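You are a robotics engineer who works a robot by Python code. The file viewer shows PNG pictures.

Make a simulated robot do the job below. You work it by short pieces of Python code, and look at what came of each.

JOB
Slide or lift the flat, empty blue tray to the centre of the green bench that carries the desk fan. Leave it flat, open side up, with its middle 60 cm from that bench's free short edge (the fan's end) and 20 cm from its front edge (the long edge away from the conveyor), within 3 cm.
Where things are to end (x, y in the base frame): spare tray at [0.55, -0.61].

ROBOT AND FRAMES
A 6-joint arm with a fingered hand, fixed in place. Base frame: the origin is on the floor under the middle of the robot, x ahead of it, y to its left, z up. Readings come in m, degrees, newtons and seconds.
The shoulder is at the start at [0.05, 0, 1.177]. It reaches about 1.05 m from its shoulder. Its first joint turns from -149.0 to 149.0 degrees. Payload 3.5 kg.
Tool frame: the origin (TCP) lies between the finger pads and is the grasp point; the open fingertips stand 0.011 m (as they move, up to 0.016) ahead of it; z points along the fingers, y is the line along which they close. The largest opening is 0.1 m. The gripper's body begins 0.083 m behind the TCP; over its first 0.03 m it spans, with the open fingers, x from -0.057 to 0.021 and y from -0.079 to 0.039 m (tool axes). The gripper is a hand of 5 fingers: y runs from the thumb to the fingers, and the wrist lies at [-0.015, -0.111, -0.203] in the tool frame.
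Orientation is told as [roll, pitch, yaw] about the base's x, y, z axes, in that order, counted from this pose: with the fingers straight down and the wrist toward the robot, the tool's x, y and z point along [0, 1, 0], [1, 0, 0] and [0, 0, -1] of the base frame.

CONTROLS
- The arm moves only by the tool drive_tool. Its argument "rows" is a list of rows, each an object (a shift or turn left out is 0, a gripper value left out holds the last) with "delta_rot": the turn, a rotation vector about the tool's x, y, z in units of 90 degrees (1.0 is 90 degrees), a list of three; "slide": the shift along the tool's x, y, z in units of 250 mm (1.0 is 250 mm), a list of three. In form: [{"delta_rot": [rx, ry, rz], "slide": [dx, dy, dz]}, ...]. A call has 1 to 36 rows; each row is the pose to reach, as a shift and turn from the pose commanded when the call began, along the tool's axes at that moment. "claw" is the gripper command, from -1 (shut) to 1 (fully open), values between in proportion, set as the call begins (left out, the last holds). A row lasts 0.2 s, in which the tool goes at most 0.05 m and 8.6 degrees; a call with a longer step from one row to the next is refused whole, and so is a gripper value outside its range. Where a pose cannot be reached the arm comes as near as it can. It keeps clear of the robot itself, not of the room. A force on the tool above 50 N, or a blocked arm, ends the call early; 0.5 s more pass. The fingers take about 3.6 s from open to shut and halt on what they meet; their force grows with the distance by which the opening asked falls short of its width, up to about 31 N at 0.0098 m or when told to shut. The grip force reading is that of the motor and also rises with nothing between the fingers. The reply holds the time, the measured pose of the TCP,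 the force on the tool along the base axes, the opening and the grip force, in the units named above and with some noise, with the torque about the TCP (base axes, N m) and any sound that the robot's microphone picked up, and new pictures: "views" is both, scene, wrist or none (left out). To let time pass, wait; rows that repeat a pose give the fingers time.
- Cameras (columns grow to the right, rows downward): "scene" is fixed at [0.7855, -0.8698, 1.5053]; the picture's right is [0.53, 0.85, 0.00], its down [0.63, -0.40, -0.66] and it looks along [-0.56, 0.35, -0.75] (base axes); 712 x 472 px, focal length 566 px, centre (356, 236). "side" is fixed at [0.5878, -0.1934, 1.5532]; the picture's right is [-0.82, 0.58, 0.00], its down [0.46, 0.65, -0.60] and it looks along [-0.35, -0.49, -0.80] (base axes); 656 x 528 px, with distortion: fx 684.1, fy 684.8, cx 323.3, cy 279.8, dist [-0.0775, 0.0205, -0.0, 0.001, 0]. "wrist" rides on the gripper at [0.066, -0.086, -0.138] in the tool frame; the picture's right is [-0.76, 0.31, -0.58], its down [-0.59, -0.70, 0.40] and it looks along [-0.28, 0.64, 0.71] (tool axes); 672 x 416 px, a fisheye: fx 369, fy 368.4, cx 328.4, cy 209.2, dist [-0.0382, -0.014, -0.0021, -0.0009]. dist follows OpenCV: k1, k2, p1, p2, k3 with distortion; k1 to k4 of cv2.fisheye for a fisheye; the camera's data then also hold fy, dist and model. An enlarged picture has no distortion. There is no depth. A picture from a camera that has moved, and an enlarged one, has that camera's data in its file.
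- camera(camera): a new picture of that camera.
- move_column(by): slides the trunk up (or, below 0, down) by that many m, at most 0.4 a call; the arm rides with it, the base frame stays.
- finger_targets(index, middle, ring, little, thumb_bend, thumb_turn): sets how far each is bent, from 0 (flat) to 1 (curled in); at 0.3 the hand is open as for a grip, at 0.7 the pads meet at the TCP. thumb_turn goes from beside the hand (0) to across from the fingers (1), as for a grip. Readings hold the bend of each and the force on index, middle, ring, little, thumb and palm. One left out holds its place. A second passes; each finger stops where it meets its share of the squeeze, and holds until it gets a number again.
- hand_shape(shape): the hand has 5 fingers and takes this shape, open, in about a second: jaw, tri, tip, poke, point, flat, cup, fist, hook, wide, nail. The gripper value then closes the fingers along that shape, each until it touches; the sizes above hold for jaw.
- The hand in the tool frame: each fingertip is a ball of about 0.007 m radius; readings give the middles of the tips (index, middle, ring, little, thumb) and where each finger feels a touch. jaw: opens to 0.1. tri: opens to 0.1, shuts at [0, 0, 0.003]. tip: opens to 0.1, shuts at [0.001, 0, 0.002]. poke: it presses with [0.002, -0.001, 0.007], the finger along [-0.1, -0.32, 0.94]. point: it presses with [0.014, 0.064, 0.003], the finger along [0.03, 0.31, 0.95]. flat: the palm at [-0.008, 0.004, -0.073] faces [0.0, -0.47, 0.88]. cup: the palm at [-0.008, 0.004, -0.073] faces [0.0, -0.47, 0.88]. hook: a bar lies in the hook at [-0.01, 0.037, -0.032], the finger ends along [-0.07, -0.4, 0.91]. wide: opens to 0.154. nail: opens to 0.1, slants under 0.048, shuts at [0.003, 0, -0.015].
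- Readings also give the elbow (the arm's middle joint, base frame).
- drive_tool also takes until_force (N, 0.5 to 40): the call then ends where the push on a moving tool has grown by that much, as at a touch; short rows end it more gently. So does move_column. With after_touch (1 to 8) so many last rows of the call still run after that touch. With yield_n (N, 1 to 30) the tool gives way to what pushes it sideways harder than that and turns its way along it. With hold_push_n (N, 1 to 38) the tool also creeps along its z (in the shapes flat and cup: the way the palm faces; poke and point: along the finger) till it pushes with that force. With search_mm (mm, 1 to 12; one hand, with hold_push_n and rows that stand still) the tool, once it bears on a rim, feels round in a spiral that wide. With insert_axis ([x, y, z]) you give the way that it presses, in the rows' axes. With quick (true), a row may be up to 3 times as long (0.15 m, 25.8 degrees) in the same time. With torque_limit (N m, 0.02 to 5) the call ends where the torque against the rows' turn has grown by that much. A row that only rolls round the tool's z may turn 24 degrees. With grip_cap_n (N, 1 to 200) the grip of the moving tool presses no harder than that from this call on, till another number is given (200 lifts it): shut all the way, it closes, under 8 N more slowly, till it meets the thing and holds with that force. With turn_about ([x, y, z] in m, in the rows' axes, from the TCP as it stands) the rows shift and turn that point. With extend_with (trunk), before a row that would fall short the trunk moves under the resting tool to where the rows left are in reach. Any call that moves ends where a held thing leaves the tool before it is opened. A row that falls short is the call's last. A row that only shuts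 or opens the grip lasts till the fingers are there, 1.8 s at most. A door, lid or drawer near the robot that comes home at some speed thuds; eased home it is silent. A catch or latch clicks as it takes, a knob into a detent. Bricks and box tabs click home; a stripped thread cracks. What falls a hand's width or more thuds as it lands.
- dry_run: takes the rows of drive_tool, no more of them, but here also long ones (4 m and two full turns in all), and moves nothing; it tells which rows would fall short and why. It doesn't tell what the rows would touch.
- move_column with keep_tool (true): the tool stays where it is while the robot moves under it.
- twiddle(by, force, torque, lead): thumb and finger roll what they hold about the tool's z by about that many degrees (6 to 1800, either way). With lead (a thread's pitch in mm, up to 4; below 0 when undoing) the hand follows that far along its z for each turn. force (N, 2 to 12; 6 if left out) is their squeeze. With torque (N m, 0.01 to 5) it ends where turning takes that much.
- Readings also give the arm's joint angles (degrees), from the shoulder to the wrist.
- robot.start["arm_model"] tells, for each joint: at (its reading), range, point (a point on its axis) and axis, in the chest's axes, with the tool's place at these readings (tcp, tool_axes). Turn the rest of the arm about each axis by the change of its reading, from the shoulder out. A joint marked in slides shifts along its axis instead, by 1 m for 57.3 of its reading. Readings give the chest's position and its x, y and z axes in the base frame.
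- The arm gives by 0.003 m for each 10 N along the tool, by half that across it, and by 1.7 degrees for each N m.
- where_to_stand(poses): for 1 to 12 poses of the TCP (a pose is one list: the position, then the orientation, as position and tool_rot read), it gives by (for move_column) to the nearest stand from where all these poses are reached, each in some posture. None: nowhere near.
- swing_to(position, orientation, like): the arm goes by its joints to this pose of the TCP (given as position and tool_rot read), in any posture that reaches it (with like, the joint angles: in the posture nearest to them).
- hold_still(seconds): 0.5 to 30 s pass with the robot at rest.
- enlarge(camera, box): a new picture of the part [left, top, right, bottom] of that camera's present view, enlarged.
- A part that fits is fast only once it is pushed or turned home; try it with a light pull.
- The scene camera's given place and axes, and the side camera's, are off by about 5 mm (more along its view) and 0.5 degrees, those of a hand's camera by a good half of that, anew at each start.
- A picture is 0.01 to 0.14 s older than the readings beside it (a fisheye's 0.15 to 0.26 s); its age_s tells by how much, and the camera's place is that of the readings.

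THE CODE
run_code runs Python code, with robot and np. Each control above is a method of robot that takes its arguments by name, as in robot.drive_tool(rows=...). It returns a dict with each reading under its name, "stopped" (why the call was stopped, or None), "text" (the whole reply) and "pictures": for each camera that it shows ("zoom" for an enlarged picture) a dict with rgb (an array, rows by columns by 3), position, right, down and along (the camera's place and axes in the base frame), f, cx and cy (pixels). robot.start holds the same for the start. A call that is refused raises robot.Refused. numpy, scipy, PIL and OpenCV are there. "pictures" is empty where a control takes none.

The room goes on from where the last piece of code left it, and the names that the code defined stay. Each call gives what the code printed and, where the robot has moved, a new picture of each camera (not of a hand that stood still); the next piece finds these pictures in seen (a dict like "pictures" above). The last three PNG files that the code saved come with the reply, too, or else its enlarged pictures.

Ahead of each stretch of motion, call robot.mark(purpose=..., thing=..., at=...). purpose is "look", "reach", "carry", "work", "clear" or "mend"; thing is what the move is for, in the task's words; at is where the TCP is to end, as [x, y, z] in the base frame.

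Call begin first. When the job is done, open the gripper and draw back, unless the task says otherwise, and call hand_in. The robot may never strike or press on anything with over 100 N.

Request:
begin()

```text
The code runs in /workdir/runs/start0.
t: 0.0
position: [0.026, -0.5363, 1.0161]
tool_rot: [-0.1, -0.2, 0.0]
contact_force: [0.5, 0.3, -0.1]
ft_torque: [0.01, 0.0, -0.05]
gripper_width: 0.0999
grasp_force: 0.0
shape: jaw
bend: [0.3, 0.3, 0.3, 0.3, 0.3, 0.98]
finger forces: [0.0, 0.0, 0.0, 0.1, 0.0, 0.1]
fingertips: [[0.006, 0.0555, -0.0007], [-0.0108, 0.0569, 0.0038], [-0.0272, 0.0571, -0.0004], [-0.0431, 0.0533, -0.0209], [-0.0001, -0.0579, 0.0029]]
joint angles: [103.5, 94.3, 0.0, 5.1, 36.6, -101.5, -98.3]
elbow: [-0.0576, -0.4538, 1.2082]
trunk travel left (down, up): [-0.672, 0.038]
chest position: [-0.0024, -0.0002, 1.1766]
chest axes: [[1.0, 0.0002, 0.0021], [-0.0002, 1.0, 0.0006], [-0.0021, -0.0006, 1.0]]
at 0 s; pictures: scene, wrist, side
```

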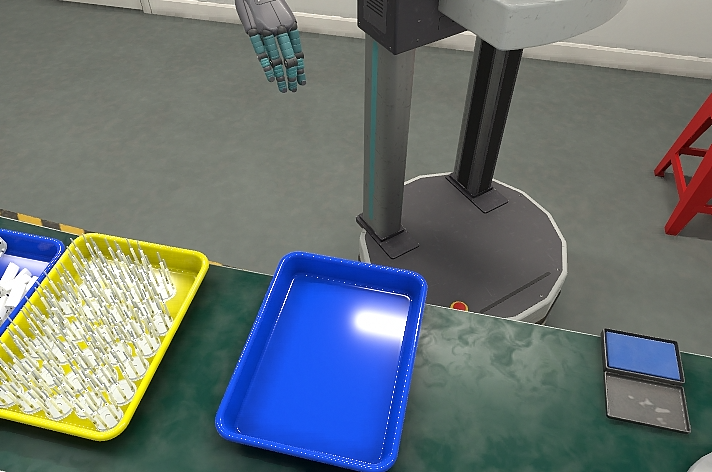

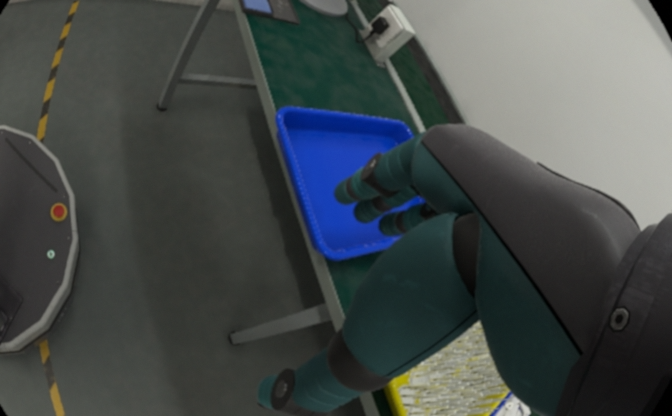

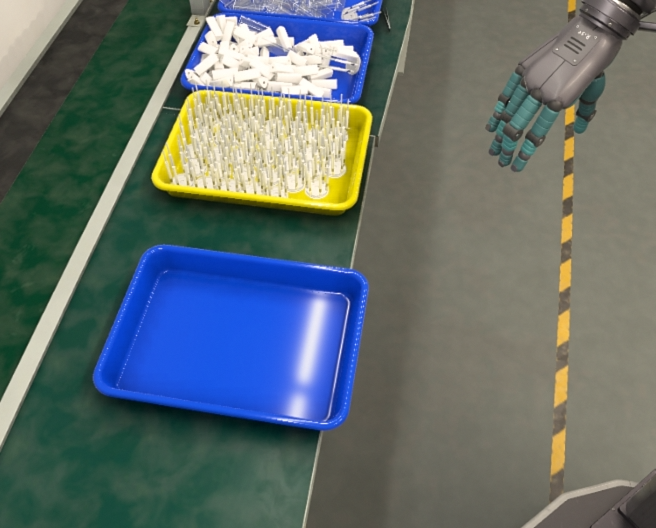

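```python
from PIL import Image
s=robot.start
for k,v in s.items():
    if k not in('pictures','text'): print(k,v)
for k,p in s['pictures'].items():
    print(k,{a:b for a,b in p.items() if a!='rgb'})
    Image.fromarray(p['rgb']).resize((p['rgb'].shape[1]*2,p['rgb'].shape[0]*2),Image.LANCZOS).save(f'{k}0.png')
```

```text
stopped None
t 0.0
position [0.026, -0.5363, 1.0161]
tool_rot [-0.1, -0.2, 0.0]
contact_force [0.5, 0.3, -0.1]
ft_torque [0.01, 0.0, -0.05]
gripper_width 0.0999
grasp_force 0.0
shape jaw
bend [0.3, 0.3, 0.3, 0.3, 0.3, 0.98]
finger forces [0.0, 0.0, 0.0, 0.1, 0.0, 0.1]
fingertips [[0.006, 0.0555, -0.0007], [-0.0108, 0.0569, 0.0038], [-0.0272, 0.0571, -0.0004], [-0.0431, 0.0533, -0.0209], [-0.0001, -0.0579, 0.0029]]
joint angles [103.5, 94.3, 0.0, 5.1, 36.6, -101.5, -98.3]
elbow [-0.0576, -0.4538, 1.2082]
trunk travel left (down, up) [-0.672, 0.038]
chest position [-0.0024, -0.0002, 1.1766]
chest axes [[1.0, 0.0002, 0.0021], [-0.0002, 1.0, 0.0006], [-0.0021, -0.0006, 1.0]]
arm_model {'at': [103.52, 94.28, 0.0, 5.05, 36.61, -101.5, -98.3], 'range': [[-147.0, 147.0], [38.0, 138.0], [0.0, 0.0], [0.0, 19.0], [-164.0, 164.0], [-115.0, 115.0], [-172.0, 172.0]], 'point': [[0.0522, 0.0006, -0.1298], [0.0525, 0.0007, 0.0002], [-0.0314, -0.3484, 0.0274], [-0.0567, -0.4532, 0.0356], [-0.0567, -0.4532, 0.0356], [-0.08, -0.5502, 0.0431], [-0.041, -0.5502, -0.0089]], 'axis': [[-0.0021, -0.0006, -1.0], [-0.9723, 0.2339, 0.0019], [0.0, 0.0, 0.0], [-0.2331, -0.9695, 0.0756], [-0.2331, -0.9695, 0.0756], [-0.7921, 0.1442, -0.5931], [0.5992, -0.0008, -0.8006]], 'slides': [False, False, False, True, False, False, False], 'tcp': [0.0306, -0.5354, -0.1602], 'tool_axes': [[0.0003, 1.0, -0.0008], [1.0, -0.0003, -0.0032], [-0.0032, -0.0008, -1.0]]}
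scene {'position': array([ 0.7855, -0.8698,  1.5053]), 'right': array([0.5292, 0.8485, 0.    ]), 'down': array([ 0.6343, -0.3956, -0.6642]), 'along': array([-0.5636,  0.3515, -0.7476]), 'f': 566.1, 'cx': 356.0, 'cy': 236.0, 'age_s': 0.041}
wrist {'position': array([-0.06  , -0.4694,  1.1541]), 'right': array([ 0.3069, -0.7578,  0.5758]), 'down': array([-0.7028, -0.5885, -0.3998]), 'along': array([ 0.6417, -0.282 , -0.7133]), 'f': 369.0, 'cx': 328.4, 'cy': 209.2, 'fy': 368.4, 'dist': array([-0.0382, -0.014 , -0.0021, -0.0009]), 'model': 'fisheye', 'age_s': 0.211}
side {'position': array([ 0.5878, -0.1934,  1.5532]), 'right': array([-0.8168,  0.577 ,  0.    ]), 'down': array([ 0.4611,  0.6527, -0.6012]), 'along': array([-0.3469, -0.491 , -0.7991]), 'f': 684.1, 'cx': 323.3, 'cy': 279.8, 'fy': 684.8, 'dist': array([-0.0775,  0.0205, -0.    ,  0.001 ,  0.    ]), 'model': 'radial', 'age_s': 0.04}
at 0 s; pictures: scene0.png, wrist0.png, side0.png
```

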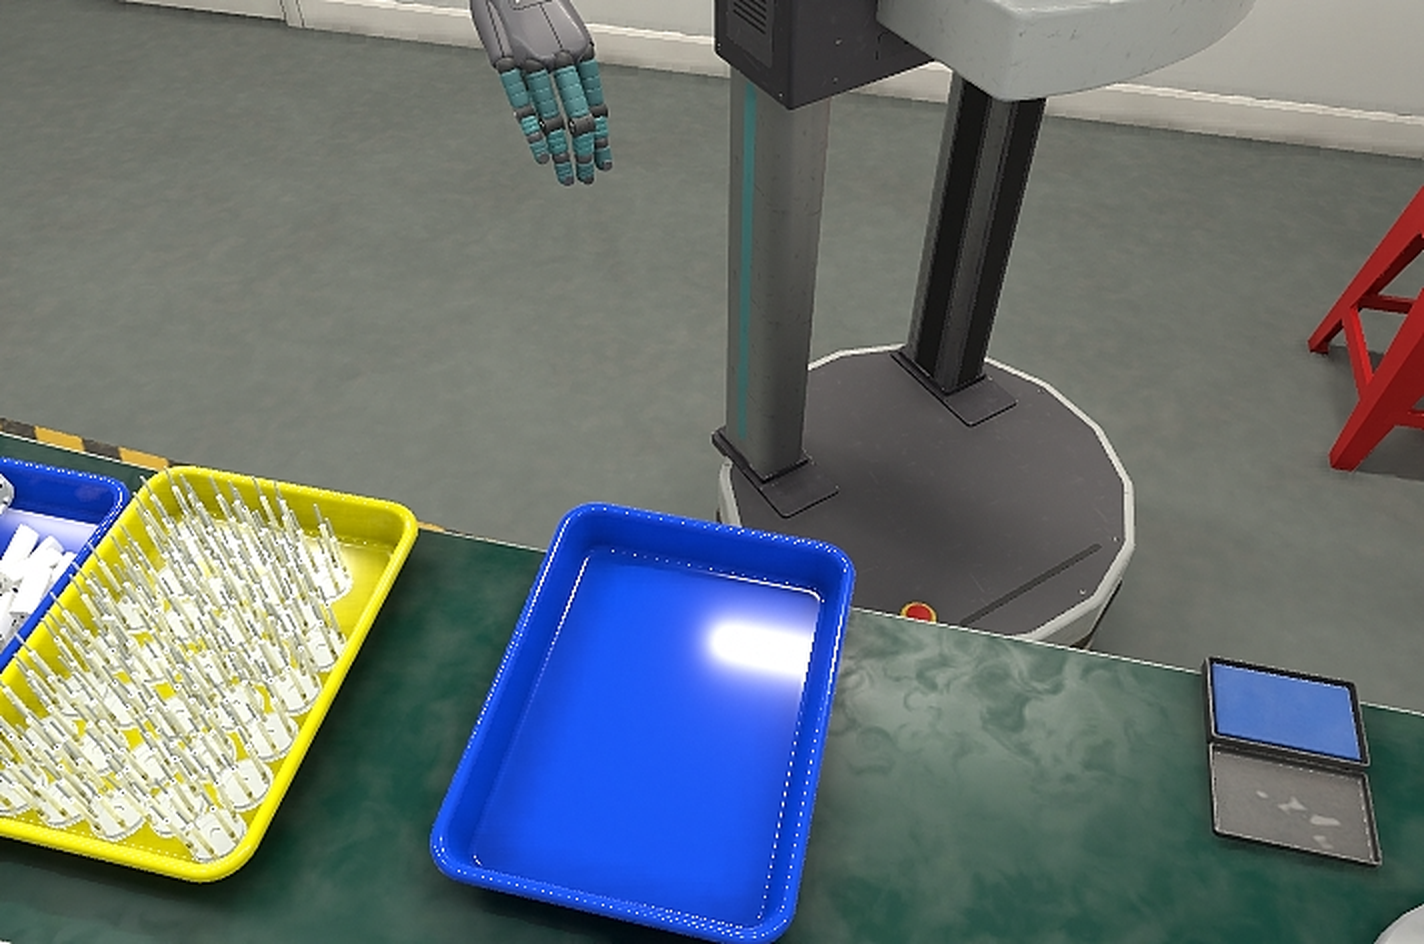

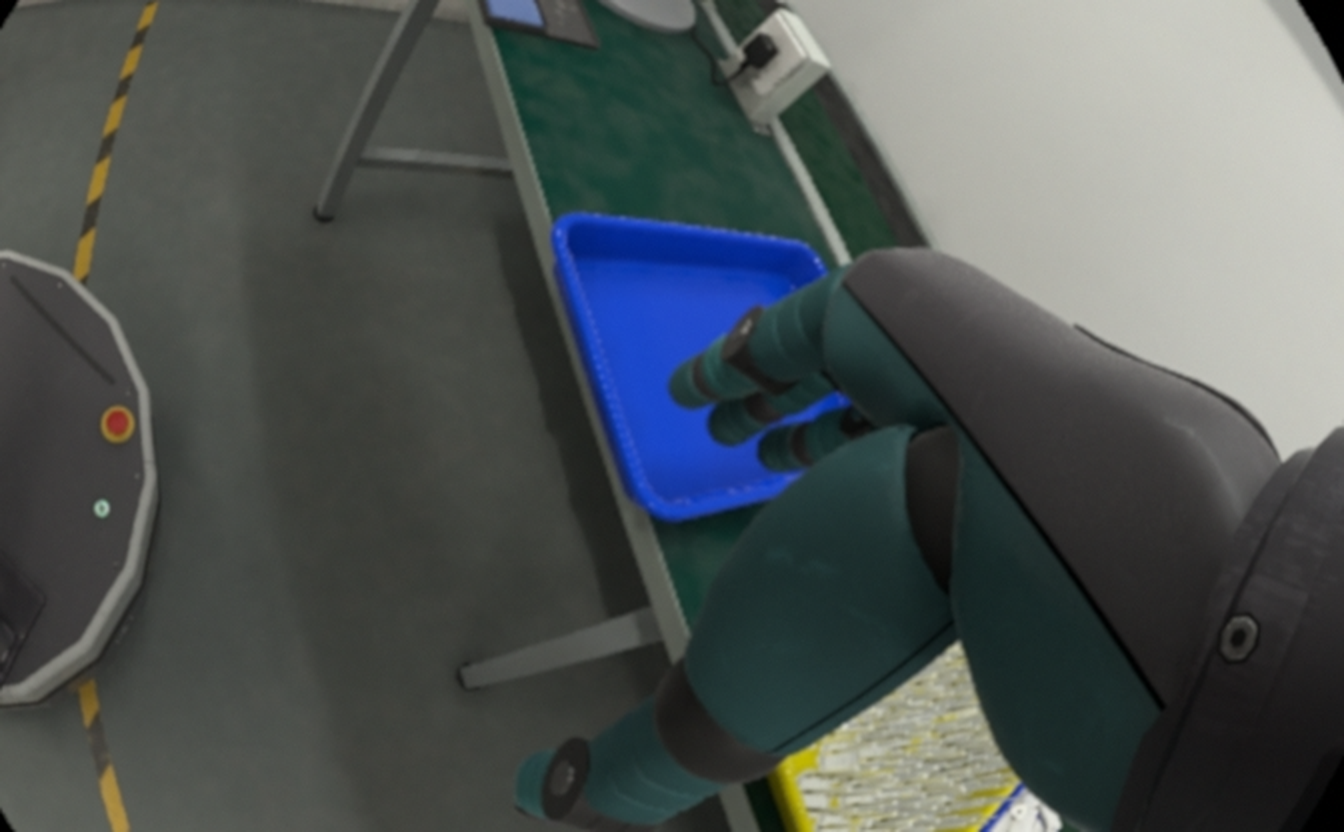

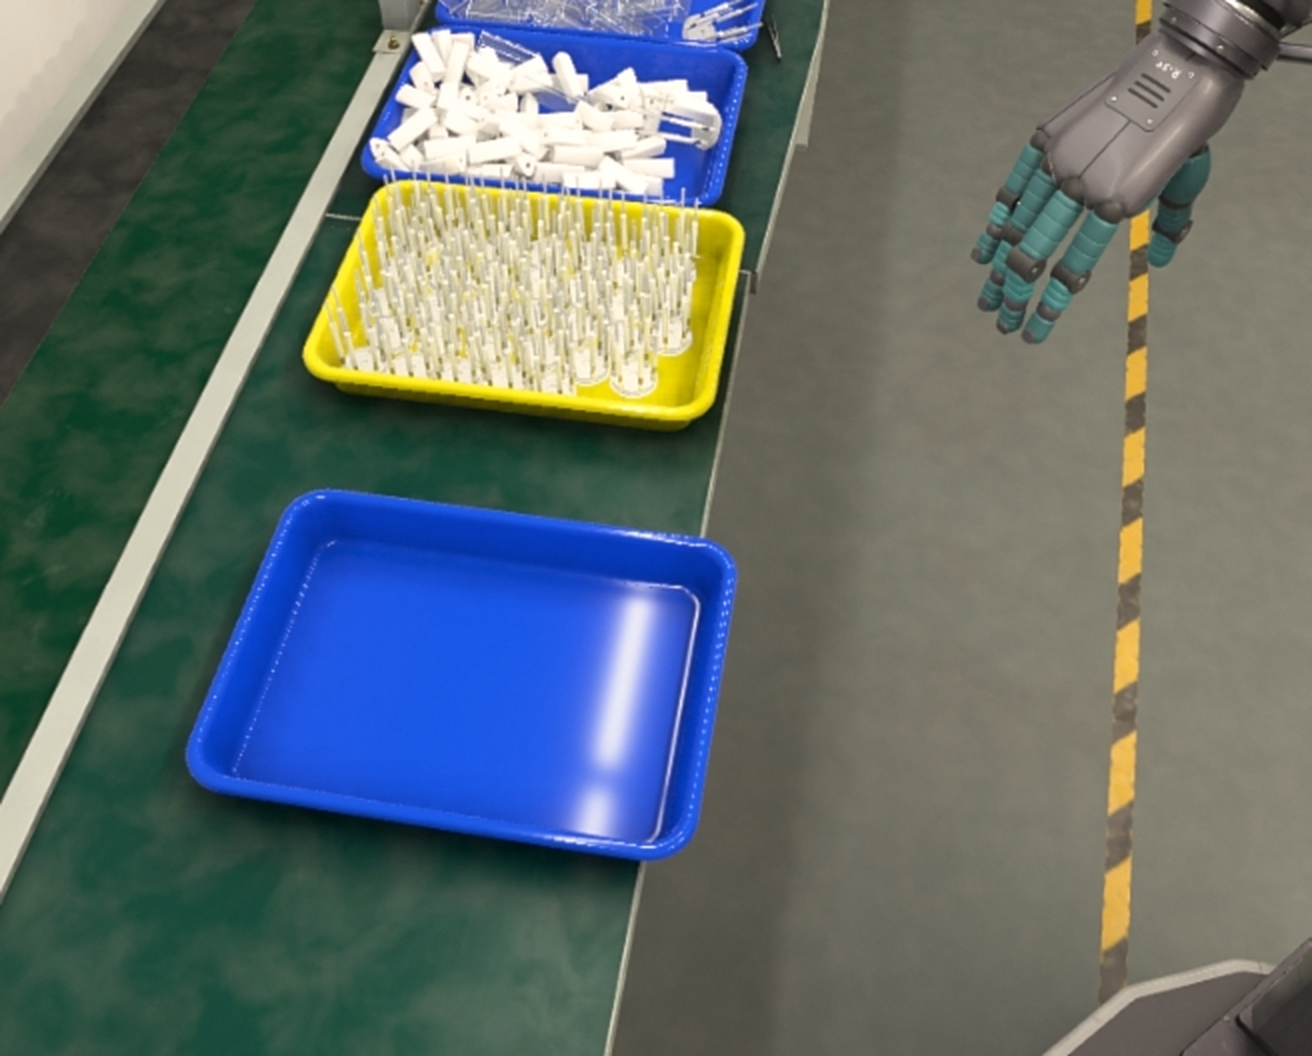

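```python
import cv2
from scipy.optimize import least_squares
from scipy.spatial.transform import Rotation as Rot
def KD(p):
    K=np.array([[p['f'],0,p['cx']],[0,p.get('fy',p['f']),p['cy']],[0,0,1.]])
    return K,np.array(p.get('dist',np.zeros(5)),float)
def RR(p): return np.array([p['right'],p['down'],p['along']],float)
def proj(p,X):
    X=np.atleast_2d(np.array(X,float)); K,D=KD(p)
    Xc=(X-p['position'])@RR(p).T
    if p.get('model')=='fisheye':
        r=np.hypot(Xc[:,0],Xc[:,1]); th=np.arctan2(r,Xc[:,2])
        td=th*(1+D[0]*th**2+D[1]*th**4+D[2]*th**6+D[3]*th**8)
        return np.c_[K[0,0]*td*Xc[:,0]/r+K[0,2],K[1,1]*td*Xc[:,1]/r+K[1,2]]
    return cv2.projectPoints(Xc,np.zeros(3),np.zeros(3),K,D)[0].reshape(-1,2)
def ray(p,uv):
    uv=np.array(uv,float).reshape(-1,1,2); K,D=KD(p)
    if p.get('model')=='fisheye': n=cv2.fisheye.undistortPoints(uv,K,D).reshape(-1,2)
    else: n=cv2.undistortPoints(uv,K,D).reshape(-1,2)
    d=np.c_[n,np.ones(len(n))]@RR(p)
    return d/np.linalg.norm(d,axis=1)[:,None]
def onz(p,uv,z):
    d=ray(p,uv); t=(z-p['position'][2])/d[:,2]
    return p['position']+d*t[:,None]
def tri(obs):
    A=np.zeros((3,3));b=np.zeros(3);L=[]
    for p,uv in obs:
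        d=ray(p,uv)[0];M=np.eye(3)-np.outer(d,d);A+=M;b+=M@p['position'];L.append((M,p['position']))
    X=np.linalg.solve(A,b)
    return X,[np.linalg.norm(M@(X-c)) for M,c in L]
P0=s['pictures'];sc,si,wr=P0['scene'],P0['side'],P0['wrist']
np.set_printoptions(precision=4,suppress=True)
# floor corners
for a,b in [((590,550),(697,590)),((822,597),(655,842)),((475,862),(325,543)),((760,925),(235,775))]:
    print(tri([(sc,np.array(a)/2),(si,np.array(b)/2)]))
def bluemask(p,seed):
    hsv=cv2.cvtColor(p['rgb'],cv2.COLOR_RGB2HSV)
    r=p['rgb'].astype(int)
    m=((r[...,2]-r[...,1]>35)&(r[...,2]-r[...,0]>50)).astype(np.uint8)
    n,l=cv2.connectedComponents(m)
    m=(l==l[seed[1],seed[0]]).astype(np.uint8)
    c=max(cv2.findContours(m,cv2.RETR_EXTERNAL,cv2.CHAIN_APPROX_NONE)[0],key=len).reshape(-1,2)
    return c
cs=bluemask(sc,(320,380)); ci=bluemask(si,(220,340))
def sd(X,q):
    cx,cy,a,L,W,r=q[:6]
    d=X[:,:2]-[cx,cy]; u=d@[np.cos(a),np.sin(a)]; v=d@[-np.sin(a),np.cos(a)]
    qx=np.abs(u)-L/2+r;qy=np.abs(v)-W/2+r
    return np.hypot(np.maximum(qx,0),np.maximum(qy,0))+np.minimum(np.maximum(qx,qy),0)-r
cs=cs[cs[:,1]<470]
def res(q): return np.r_[sd(onz(sc,cs,q[6]),q),sd(onz(si,ci,q[6]),q)]
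f=least_squares(res,[0.4,-0.65,-0.7,0.36,0.26,0.03,0.8],loss='soft_l1',f_scale=0.002)
print(f.x,np.degrees(f.x[2]),np.std(f.fun))
q0=f.x
```

```text
(array([ 0.2255, -0.6461,  0.7415]), [np.float64(0.0038809221959622726), np.float64(0.003880922195962229)])
(array([ 0.3652, -0.5039,  0.7345]), [np.float64(0.004794406685349202), np.float64(0.004794406685349386)])
(array([ 0.4272, -0.8412,  0.7439]), [np.float64(0.002624556921795307), np.float64(0.0026245569217953)])
(array([ 0.5676, -0.6991,  0.7474]), [np.float64(0.002966537615203569), np.float64(0.0029665376152036046)])
[ 0.3953 -0.6736 -0.7817  0.335   0.2529  0.033   0.7738] -44.7853134836761 0.0022046305386263093
at 0 s; pictures: none, as the robot has not moved
```

```python
def topdown(p,z,x0=-0.1,x1=1.3,y0=-1.2,y1=0.2,res=0.0015):
    xs=np.arange(x0,x1,res);ys=np.arange(y1,y0,-res)
    X,Y=np.meshgrid(xs,ys);P=np.c_[X.ravel(),Y.ravel(),np.full(X.size,z)]
    uv=proj(p,P).astype(np.float32)
    bad=((P-p['position'])@p['along'])<0.05
    uv[bad]=-10
    im=cv2.remap(p['rgb'],uv[:,0].reshape(X.shape),uv[:,1].reshape(X.shape),cv2.INTER_LINEAR)
    for x in np.arange(np.ceil(x0*10)/10,x1,0.1):
        u=int((x-x0)/res);cv2.line(im,(u,0),(u,im.shape[0]),(200,200,200),1);cv2.putText(im,f'{x:.1f}',(u+2,12),0,0.4,(255,255,0))
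    for y in np.arange(np.ceil(y0*10)/10,y1,0.1):
        v=int((y1-y)/res);cv2.line(im,(0,v),(im.shape[1],v),(200,200,200),1);cv2.putText(im,f'{y:.1f}',(2,v-2),0,0.4,(255,255,0))
    cv2.circle(im,(int((0.55-x0)/res),int((y1+0.61)/res)),5,(255,0,0),2)
    return im
for k in P0: Image.fromarray(topdown(P0[k],0.735)).save(f'td_{k}.png')
```

```text
at 0 s; pictures: td_scene.png, td_wrist.png, td_side.png
```

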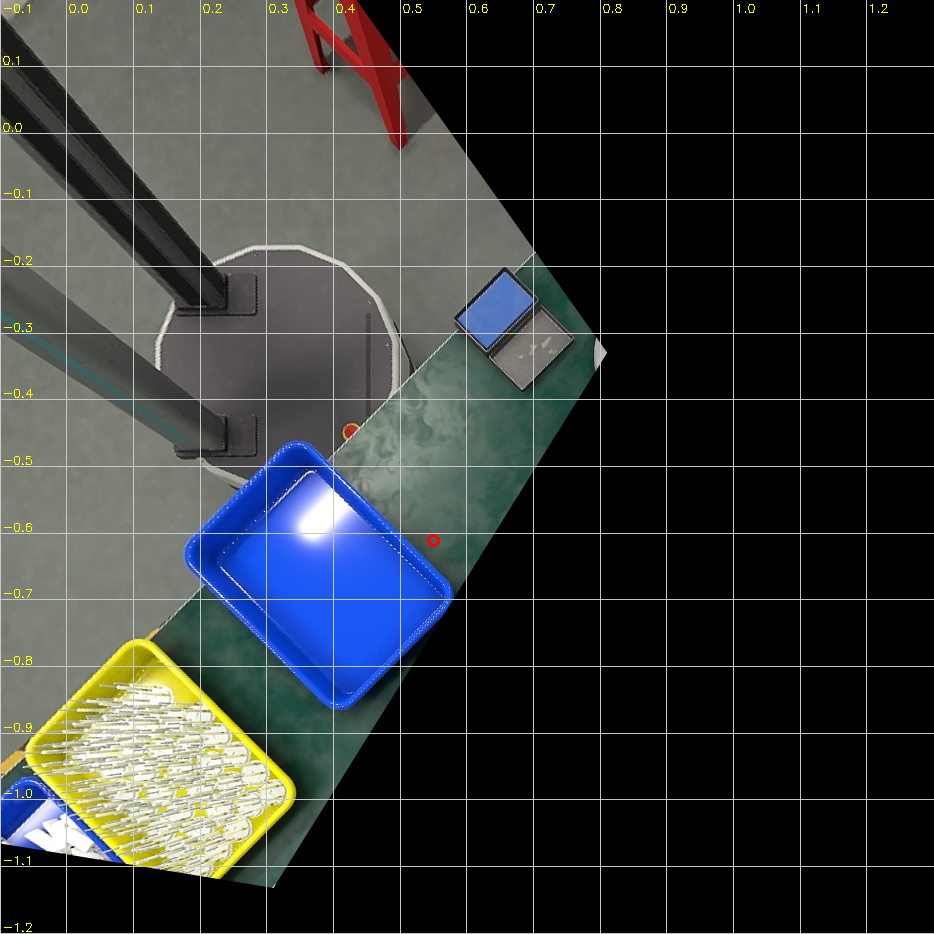

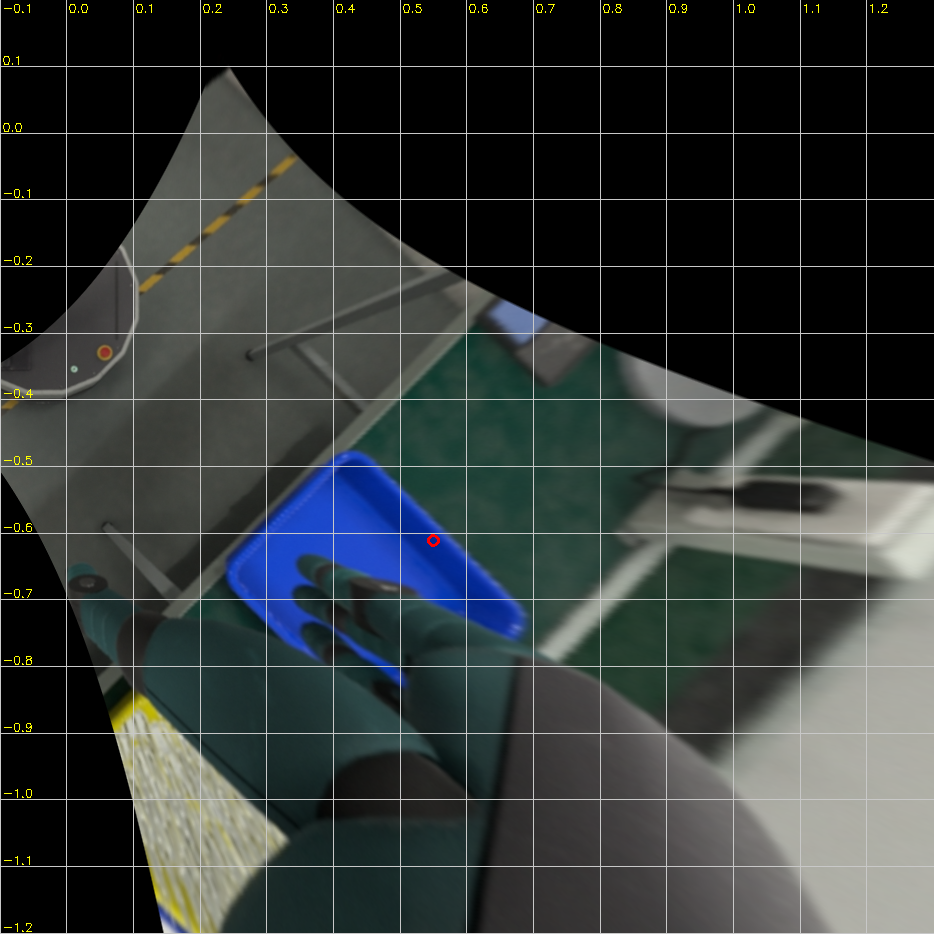

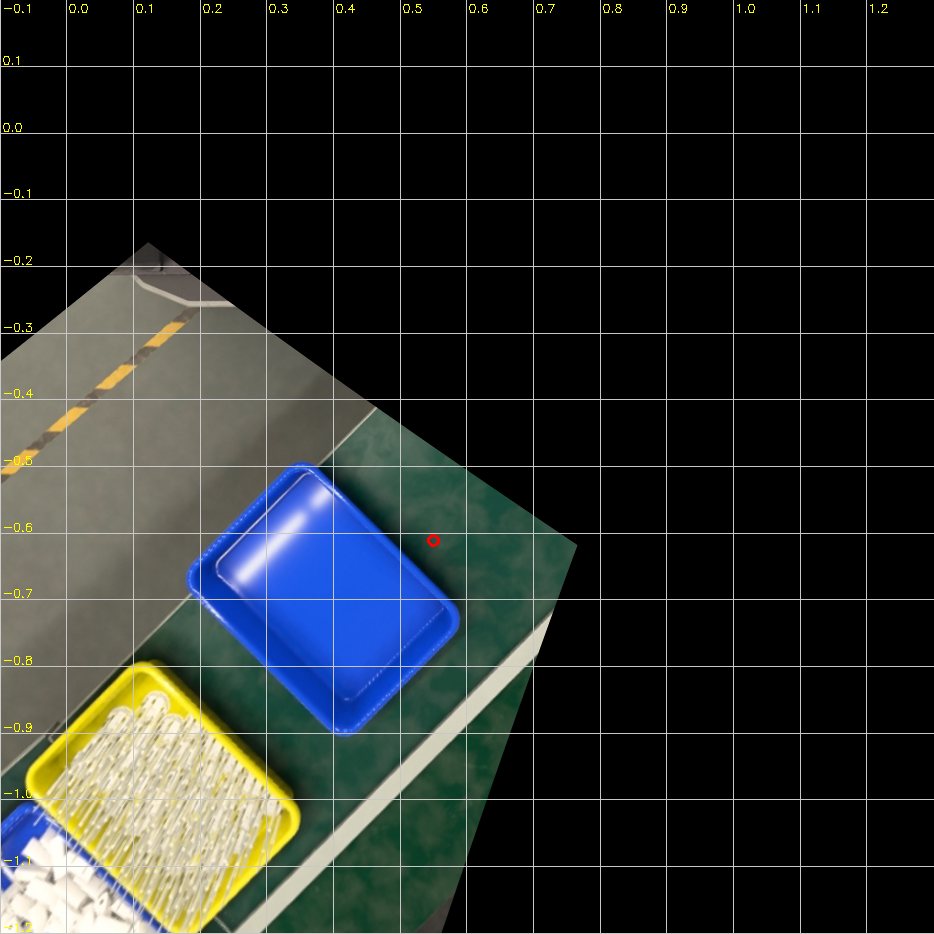

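```python
z1=robot.enlarge(camera='side',box=[70,220,390,460])['pictures']['zoom']
z2=robot.enlarge(camera='scene',box=[190,232,470,472])['pictures']['zoom']
z3=robot.enlarge(camera='wrist',box=[240,80,440,280])['pictures']['zoom']
for z in (z1,z2,z3): print(z['rgb'].shape,{a:b for a,b in z.items() if a!='rgb'})
```

```text
(527, 656, 3) {'position': array([ 0.5878, -0.1934,  1.5532]), 'right': array([-0.8168,  0.577 ,  0.    ]), 'down': array([ 0.4611,  0.6527, -0.6012]), 'along': array([-0.3469, -0.491 , -0.7991]), 'f': 1382.3, 'cx': 520.5, 'cy': 139.9, 'age_s': 0.04}
(472, 712, 3) {'position': array([ 0.7855, -0.8698,  1.5053]), 'right': array([0.5292, 0.8485, 0.    ]), 'down': array([ 0.6343, -0.3956, -0.6642]), 'along': array([-0.5636,  0.3515, -0.7476]), 'f': 1113.4, 'cx': 407.1, 'cy': 7.9, 'age_s': 0.041}
(672, 672, 3) {'position': array([-0.06  , -0.4694,  1.1541]), 'right': array([ 0.3069, -0.7578,  0.5758]), 'down': array([-0.7028, -0.5885, -0.3998]), 'along': array([ 0.6417, -0.282 , -0.7133]), 'f': 1144.7, 'cx': 294.4, 'cy': 438.9, 'age_s': 0.211}
at 0 s; pictures: 002_zoom.png, 003_zoom.png, 004_zoom.png
```

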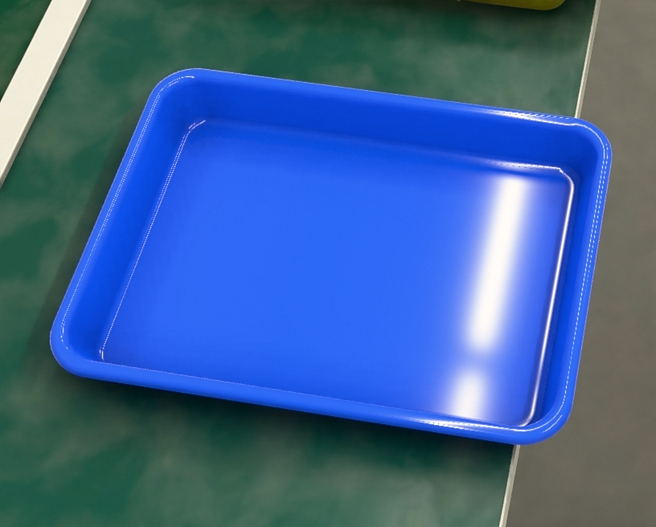

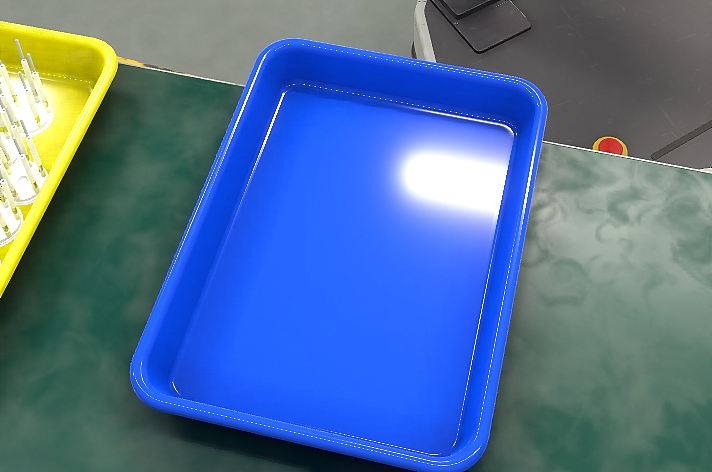

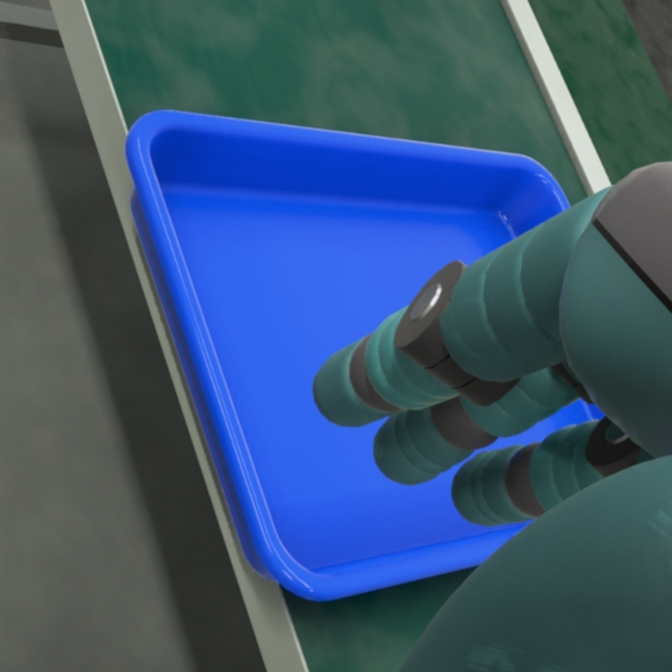

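```python
U=np.array([1,1,0])/2**.5;V=np.array([1,-1,0])/2**.5
def uv(X): X=np.atleast_2d(X);return np.c_[X@U,X@V,X[:,2]]
for z in (0.72,0.73,0.74,0.75,0.76):
    print(z,'side',uv(onz(z1,[(596,0),(576,115),(514,447),(501,525)],z))[:,1],'scene',uv(onz(z2,[(120,65),(243,86),(546,142),(710,172)],z))[:,1],'wrist',uv(onz(z3,[(81,0),(127,128),(283,595),(307,670)],z))[:,1])
c1=bluemask(z1,(300,280));c2=bluemask(z2,(330,280));c3=bluemask(z3,(250,300))
c2=c2[c2[:,1]<469]
c3a=c3[((c3[:,1]<160)&(c3[:,0]<540))|((c3[:,1]>572)&(c3[:,0]>290)&(c3[:,0]<450))]
def res(q): return np.r_[sd(onz(z1,c1,q[6]),q),sd(onz(z2,c2,q[6]),q),sd(onz(z3,c3a,q[6]),q)]
f=least_squares(res,q0,loss='soft_l1',f_scale=0.003);print(f.x,np.degrees(f.x[2]),np.std(f.fun));q0=f.x
for z in (0.77,0.78,0.79):
  for nm,p,c in(('side',z1,c1),('scene',z2,c2)):
    g=least_squares(lambda q:sd(onz(p,c,z),q),q0[:6],loss='soft_l1',f_scale=0.002);print(z,nm,g.x,uv([*g.x[:2],z]),np.std(g.fun))
  print(' wrist',uv(onz(z3,[(300,127),(480,149),(350,594),(440,575),(160,300),(220,470)],z))[:,:2].tolist())
# hand tips as a check of camera calibration
R0=np.array([[0,1,0],[1,0,0],[0,0,-1.]]).T
def Rof(rpy): return Rot.from_euler('xyz',rpy,degrees=True).as_matrix()@R0
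T=np.array(s['position'])+np.array(s['fingertips'])@Rof(s['tool_rot']).T
a=robot.enlarge(camera='side',box=[470,80,610,190])['pictures']['zoom']
b=robot.enlarge(camera='scene',box=[220,20,340,100])['pictures']['zoom']
ims=[]
for p in(a,b,z3):
    im=p['rgb'].copy()
    for t in proj(p,T): cv2.circle(im,tuple(int(round(x)) for x in t),3,(255,0,0),-1)
    ims.append(im)
for i,im in enumerate(ims): Image.fromarray(im).save(f'tips{i}.png')
```

```text
0.72 side [0.6221 0.6208 0.6207 0.6197] scene [0.6164 0.6141 0.613  0.6121] wrist [0.6432 0.6455 0.6456 0.645 ]
0.73 side [0.6213 0.62   0.6199 0.6189] scene [0.6235 0.6211 0.6201 0.6192] wrist [0.6351 0.6373 0.6374 0.6368]
0.74 side [0.6204 0.6192 0.619  0.6181] scene [0.6305 0.6282 0.6272 0.6263] wrist [0.6269 0.6291 0.6292 0.6286]
0.75 side [0.6196 0.6184 0.6182 0.6173] scene [0.6376 0.6353 0.6343 0.6334] wrist [0.6188 0.6209 0.621  0.6205]
0.76 side [0.6188 0.6176 0.6174 0.6164] scene [0.6446 0.6424 0.6414 0.6406] wrist [0.6106 0.6127 0.6128 0.6123]
[ 0.3988 -0.6703 -0.7836  0.3334  0.2507  0.0322  0.7815] -44.895130136536174 0.0034574185451574915
0.77 side [ 0.3929 -0.6758 -0.7817  0.3387  0.256   0.0334] [[-0.2     0.7557  0.77  ]] 0.0002622718718503994
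0.77 scene [ 0.3965 -0.6717 -0.7839  0.3335  0.2495  0.0322] [[-0.1947  0.7553  0.77  ]] 0.00027998267843531483
 wrist [[-0.05407516097328477, 0.7229541386647411], [-0.05303517598633036, 0.8787139587389914], [-0.31453715212270905, 0.6420452239252797], [-0.3155594667949733, 0.7024747925404772], [-0.16321288312490342, 0.5908192517864319], [-0.24812485671064288, 0.5931168771831907]]
0.78 side [ 0.3954 -0.6696 -0.7817  0.3344  0.2527  0.0329] [[-0.1939  0.7531  0.78  ]] 0.0002589229101406464
0.78 scene [ 0.4017 -0.6744 -0.7839  0.3289  0.2461  0.0318] [[-0.1928  0.761   0.78  ]] 0.0002761749142198773
 wrist [[-0.06241328044703827, 0.7116689363099645], [-0.06140037135143922, 0.863373567108655], [-0.31609417315466554, 0.6328664760026682], [-0.3170898719802163, 0.6917227676427239], [-0.16870961436247842, 0.582974166247024], [-0.2514109143323433, 0.5852119732267882]]
0.79 side [ 0.3979 -0.6634 -0.7817  0.3301  0.2495  0.0325] [[-0.1878  0.7505  0.79  ]] 0.0002555739634065588
0.79 scene [ 0.407  -0.6771 -0.7839  0.3244  0.2427  0.0313] [[-0.191   0.7666  0.79  ]] 0.0002723671521073977
 wrist [[-0.07075139992079185, 0.7003837339551879], [-0.0697655667165479, 0.8480331754783187], [-0.3176511941866221, 0.6236877280800568], [-0.3186202771654594, 0.6809707427449705], [-0.17420634560005346, 0.5751290807076161], [-0.2546969719540438, 0.5773070692703857]]
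at 0 s; pictures: tips0.png, tips1.png, tips2.png
```

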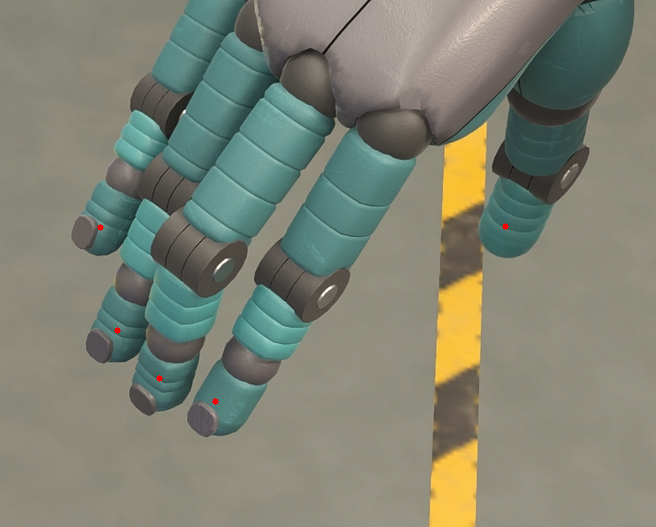

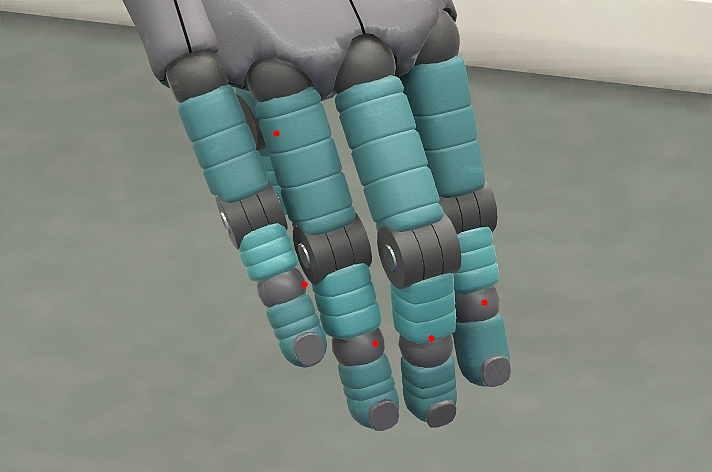

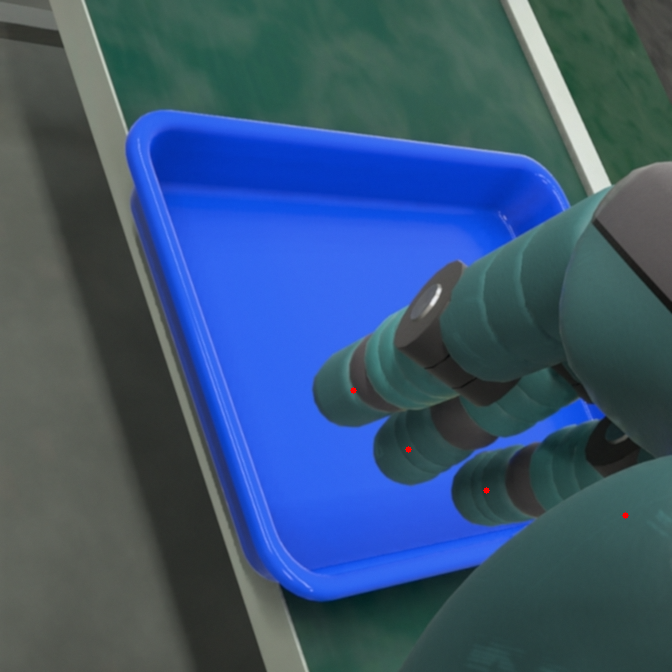

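```python
def adj(p,d):
    p=dict(p);R=Rot.from_rotvec(d[3:6]).as_matrix()
    p['position']=np.array(p['position'])+d[:3]
    for k in('right','down','along'): p[k]=R@np.array(p[k])
    return p
tip_side=np.array([(216,408),(160,385),(114,336),(98,228)]);tip_sc=np.array([(486,356),(429,396),(373,399),(303,336)])
e1=[(596,0),(576,115),(514,447),(501,525)];e2=[(120,65),(243,86),(546,142),(710,172)];e3=[(81,0),(127,128),(283,595),(307,670)]
def resb(x):
    q=x[:7];zb,ve,ea=x[7:10];ds,dc,dw=x[10:16],x[16:22],x[22:28]
    A,B,C=adj(z1,ds),adj(z2,dc),adj(z3,dw);r=[]
    r+=[sd(onz(A,c1[::40],q[6]),q)/0.001,sd(onz(B,c2[::40],q[6]),q)/0.001,sd(onz(C,c3a[::30],q[6]),q)/0.002]
    for p,e in((A,e1),(B,e2),(C,e3)):
        w=uv(onz(p,e,zb));r.append((w[:,1]-ve-ea*w[:,0])/0.001)
    r.append(((proj(adj(a,ds),T[:4])-tip_side)/6).ravel());r.append(((proj(adj(b,dc),T[:4])-tip_sc)/7).ravel())
    for d,k in((ds,1),(dc,1),(dw,.6)): r+=[d[:3]/(0.006*k),d[3:]/np.radians(0.5*k)]
    return np.concatenate(r)
g=least_squares(resb,np.r_[q0,0.74,0.62,0,np.zeros(18)],x_scale=0.01)
x=g.x;sig=np.sqrt(np.diag(np.linalg.inv(g.jac.T@g.jac)))
print(x[:10],sig[:10],g.cost);print(x[10:].reshape(3,6));print(uv([*x[:2],x[6]]),uv([0.55,-0.61,0]))
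DS,DC,DW=x[10:16],x[16:22],x[22:28];q0=x[:7];zb=x[7];ve=x[8]
for pa,pb in [((287,87),(572,172)),((514,130),(532,424)),((177,392),(198,122))]:
    X,e=tri([(adj(z2,DC),pa),(adj(z1,DS),pb)]);print(uv(X),e)
print('inner rim edge (wrist)',uv(onz(adj(z3,DW),[(170,245),(230,430),(300,140),(400,560)],q0[6]+0.002)))
print('outer',uv(onz(adj(z3,DW),[(150,255),(208,440),(300,127),(405,583)],q0[6])))
c=np.array([*q0[:2],0]);d=np.array([0.55,-0.61,0])-c
for nm,off,yaw in(('-u',-0.113*U-0.04*V,45),('+u',0.113*U+0.03*V,45),('near',-0.155*V,-45)):
    G=c+off+[0,0,0.765]
    print(nm,G,robot.where_to_stand(poses=[[*(G+[0,0,.08]),0,0,yaw],[*G,0,0,yaw],[*(G+d),0,0,yaw],[*(G+d+[0,0,.1]),0,0,yaw]])['text'])
```

```text
[ 0.3936 -0.6695 -0.785   0.3328  0.2496  0.0316  0.7839  0.7465  0.6183
 -0.0032] [0.0019 0.0017 0.0041 0.0017 0.0013 0.0011 0.0021 0.0023 0.0019 0.0042] 11.799179289484034
[[-0.008  -0.0052  0.0009  0.0022 -0.0068 -0.0007]
 [-0.0004  0.0026  0.0109 -0.0005  0.0046 -0.0011]
 [-0.0012 -0.0004 -0.0025  0.0009  0.0024 -0.001 ]]
[[-0.195   0.7517  0.7839]] [[-0.0424  0.8202  0.    ]]
[[-0.2956  0.6138  0.7508]] [np.float64(0.0007155347822659713), np.float64(0.0007155347822658557)]
[[-0.0985  0.6114  0.7481]] [np.float64(0.003241795757997718), np.float64(0.0032417957579976347)]
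[[-0.2927  0.8906  0.7511]] [np.float64(0.0022873135014055018), np.float64(0.0022873135014056445)]
inner rim edge (wrist) [[-0.1476  0.5896  0.7859]
 [-0.2389  0.5886  0.7859]
 [-0.0809  0.696   0.7859]
 [-0.3096  0.6589  0.7859]]
outer [[-0.1519  0.5786  0.7839]
 [-0.2416  0.5771  0.7839]
 [-0.0707  0.7019  0.7839]
 [-0.3199  0.6589  0.7839]]
-u [ 0.2855 -0.7211  0.765 ] by: None
+u [ 0.4948 -0.6108  0.765 ] by: None
near [ 0.284  -0.5599  0.765 ] by: 0.0
at 0 s; pictures: scene, wrist, side
```

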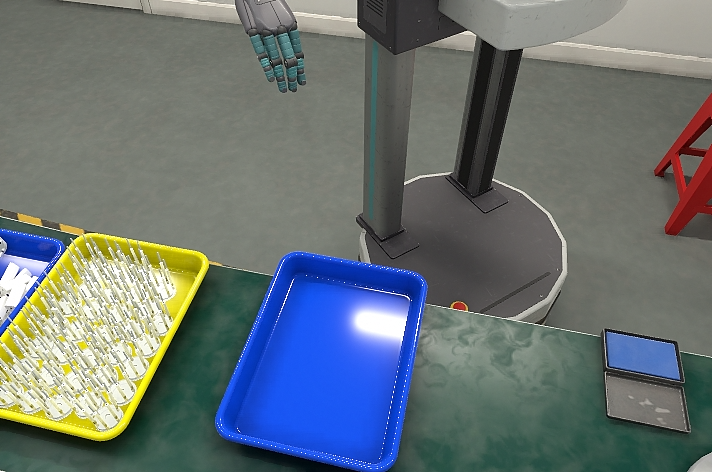

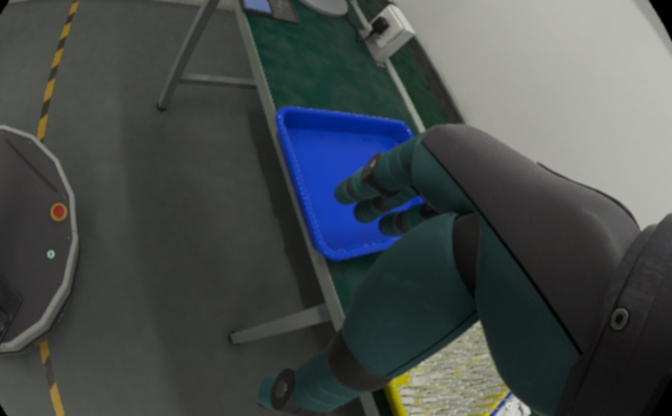

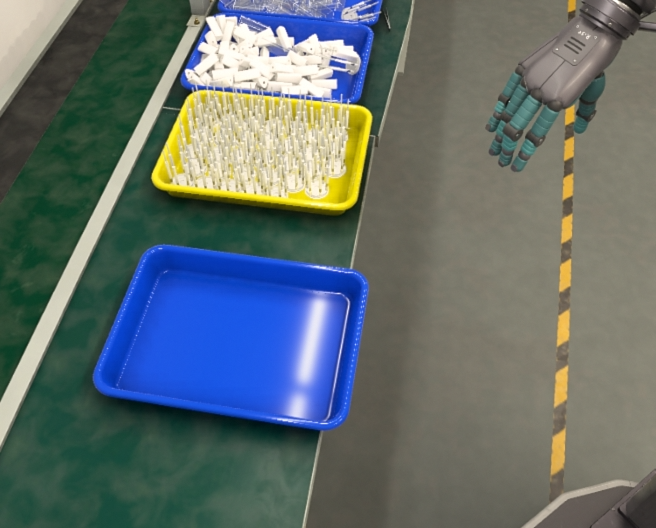

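```python
Z=np.array([0,0,1.])
cur={'p':np.array(s['position']),'R':Rof(s['tool_rot'])}
def rows_of(poses):
    p0,Rc=cur['p'],cur['R']
    return [{'slide':(Rc.T@(p-p0)/0.25).tolist(),'delta_rot':(Rot.from_matrix(Rc.T@R).as_rotvec()/(np.pi/2)).tolist()} for p,R in poses]
def bez(ctrl,R1,n):
    from math import comb
    C=np.array([cur['p'],*ctrl]);m=len(C)-1
    tt=np.linspace(0,1,400);B=sum(comb(m,i)*(tt**i*(1-tt)**(m-i))[:,None]*C[i] for i in range(m+1))
    L=np.r_[0,np.cumsum(np.linalg.norm(np.diff(B,axis=0),axis=1))];L/=L[-1]
    rv=Rot.from_matrix(R1@cur['R'].T).as_rotvec();out=[]
    for k in range(1,n+1):
        t=k/n;e=t*t*(3-2*t)
        out.append((np.array([np.interp(e,L,B[:,j]) for j in range(3)]),Rot.from_rotvec(rv*e).as_matrix()@cur['R']))
    return out
def go(poses,**kw):
    r=robot.drive_tool(rows=rows_of(poses),**kw)
    if r['stopped']: cur['p'],cur['R']=np.array(r['position']),Rof(r['tool_rot'])
    else: cur['p'],cur['R']=poses[-1]
    print(r['text']);return r
G=(-0.195-0.02)*U+0.596*V+0.771*Z;RG=Rof([0,0,-45])
H=G+0.06*Z
path=bez([H+0.10*Z-0.02*V,H],RG,13)
dr=robot.dry_run(rows=rows_of(path+[(G,RG),(G+d/2,RG),(G+d,RG),(G+d+0.12*Z-0.05*V,RG)]));print(G,dr['text'])
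```

```text
[ 0.2694 -0.5735  0.771 ] every row is in reach
fingertips at the last pose, as now bent (base frame): [[0.435, -0.513, 0.89], [0.424, -0.526, 0.886], [0.412, -0.538, 0.89], [0.399, -0.546, 0.911], [0.35, -0.437, 0.887]]
at 0 s; pictures: scene, wrist, side
```

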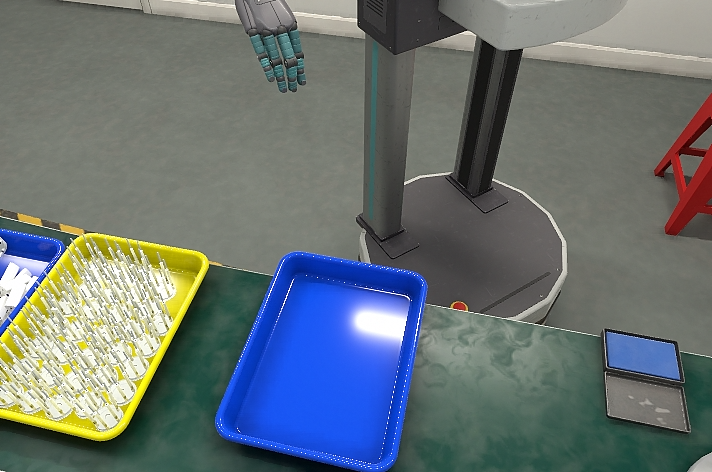

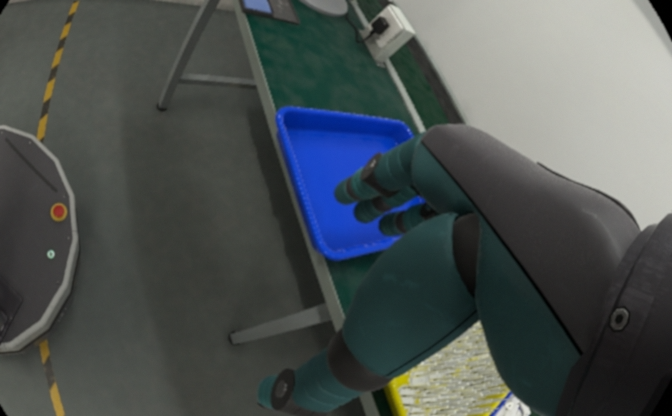

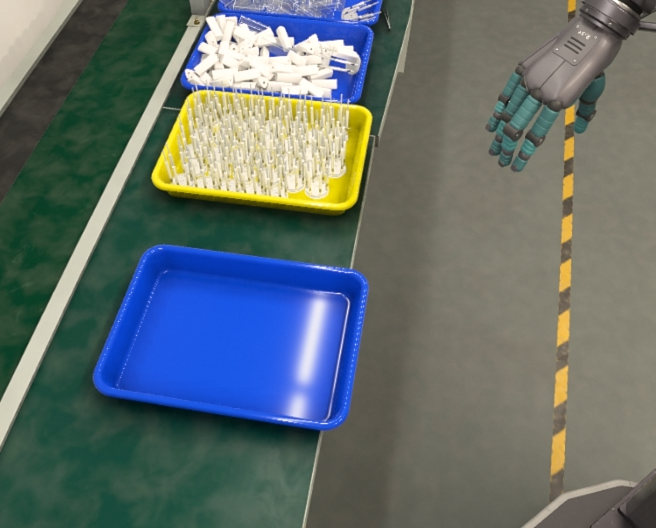

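```python
robot.mark(purpose='reach',thing='empty blue tray',at=G.tolist())
r=go(path,claw=0.0)
zw=robot.enlarge(camera='wrist',box=[170,60,500,390])['pictures']['zoom']
zs=robot.enlarge(camera='side',box=[270,230,450,400])['pictures']['zoom']
def outline(q,z=None,inset=0):
    cx,cy,a_,L,W,rr=q[:6];z=q[6] if z is None else z;pts=[]
    for k,(sx,sy) in enumerate([(1,1),(-1,1),(-1,-1),(1,-1)]):
        for t in np.linspace(k*np.pi/2,(k+1)*np.pi/2,8): pts.append([sx*(L/2-rr)+(rr-inset)*np.cos(t),sy*(W/2-rr)+(rr-inset)*np.sin(t)])
    pts=np.array(pts+[pts[0]]);pts=np.concatenate([np.linspace(pts[i],pts[i+1],max(2,int(np.linalg.norm(pts[i+1]-pts[i])/0.005))) for i in range(len(pts)-1)])
    Rm=np.array([[np.cos(a_),-np.sin(a_)],[np.sin(a_),np.cos(a_)]])
    return np.c_[pts@Rm.T+[cx,cy],np.full(len(pts),z)]
def overlay(p,pts,name):
    im=p['rgb'].copy()
    for t in proj(p,pts):
        if np.all(np.abs(t)<3000): cv2.circle(im,tuple(int(round(x)) for x in t),2,(255,0,0),-1)
    Image.fromarray(im).save(name)
tips=lambda r:np.array(r['position'])+np.array(r['fingertips'])@Rof(r['tool_rot']).T
overlay(adj(zw,DW),np.r_[outline(q0),tips(r)],'ow.png');overlay(adj(zs,DS),np.r_[outline(q0),tips(r)],'os.png')
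```

```text
t: 3.7
position: [0.2697, -0.5726, 0.8325]
tool_rot: [0.0, 0.2, -44.7]
contact_force: [0.3, -1.0, 0.5]
ft_torque: [0.01, 0.0, -0.03]
gripper_width: 0.05
grasp_force: 0.1
shape: jaw
bend: [0.5, 0.5, 0.49, 0.53, 0.5, 1.0]
finger forces: [0.0, 0.0, 0.0, 0.0, 0.0, 0.0]
fingertips: [[0.0062, 0.032, 0.0032], [-0.0114, 0.0316, 0.0044], [-0.0275, 0.0333, 0.0014], [-0.0413, 0.0322, -0.0129], [-0.0005, -0.0334, 0.0027]]
joint angles: [75.3, 74.9, 0.0, 3.5, 25.4, -45.0, -43.9]
elbow: [0.1611, -0.4146, 1.0616]
joints allow a turn about the tool's z of: [190.0, -140.0]
trunk travel left (down, up): [-0.672, 0.038]
chest position: [-0.0014, -0.0006, 1.1772]
chest axes: [[1.0, 0.0, 0.0015], [0.0, 1.0, 0.0005], [-0.0015, -0.0005, 1.0]]
at 4 s; pictures: scene, wrist, side, ow.png, os.png
```

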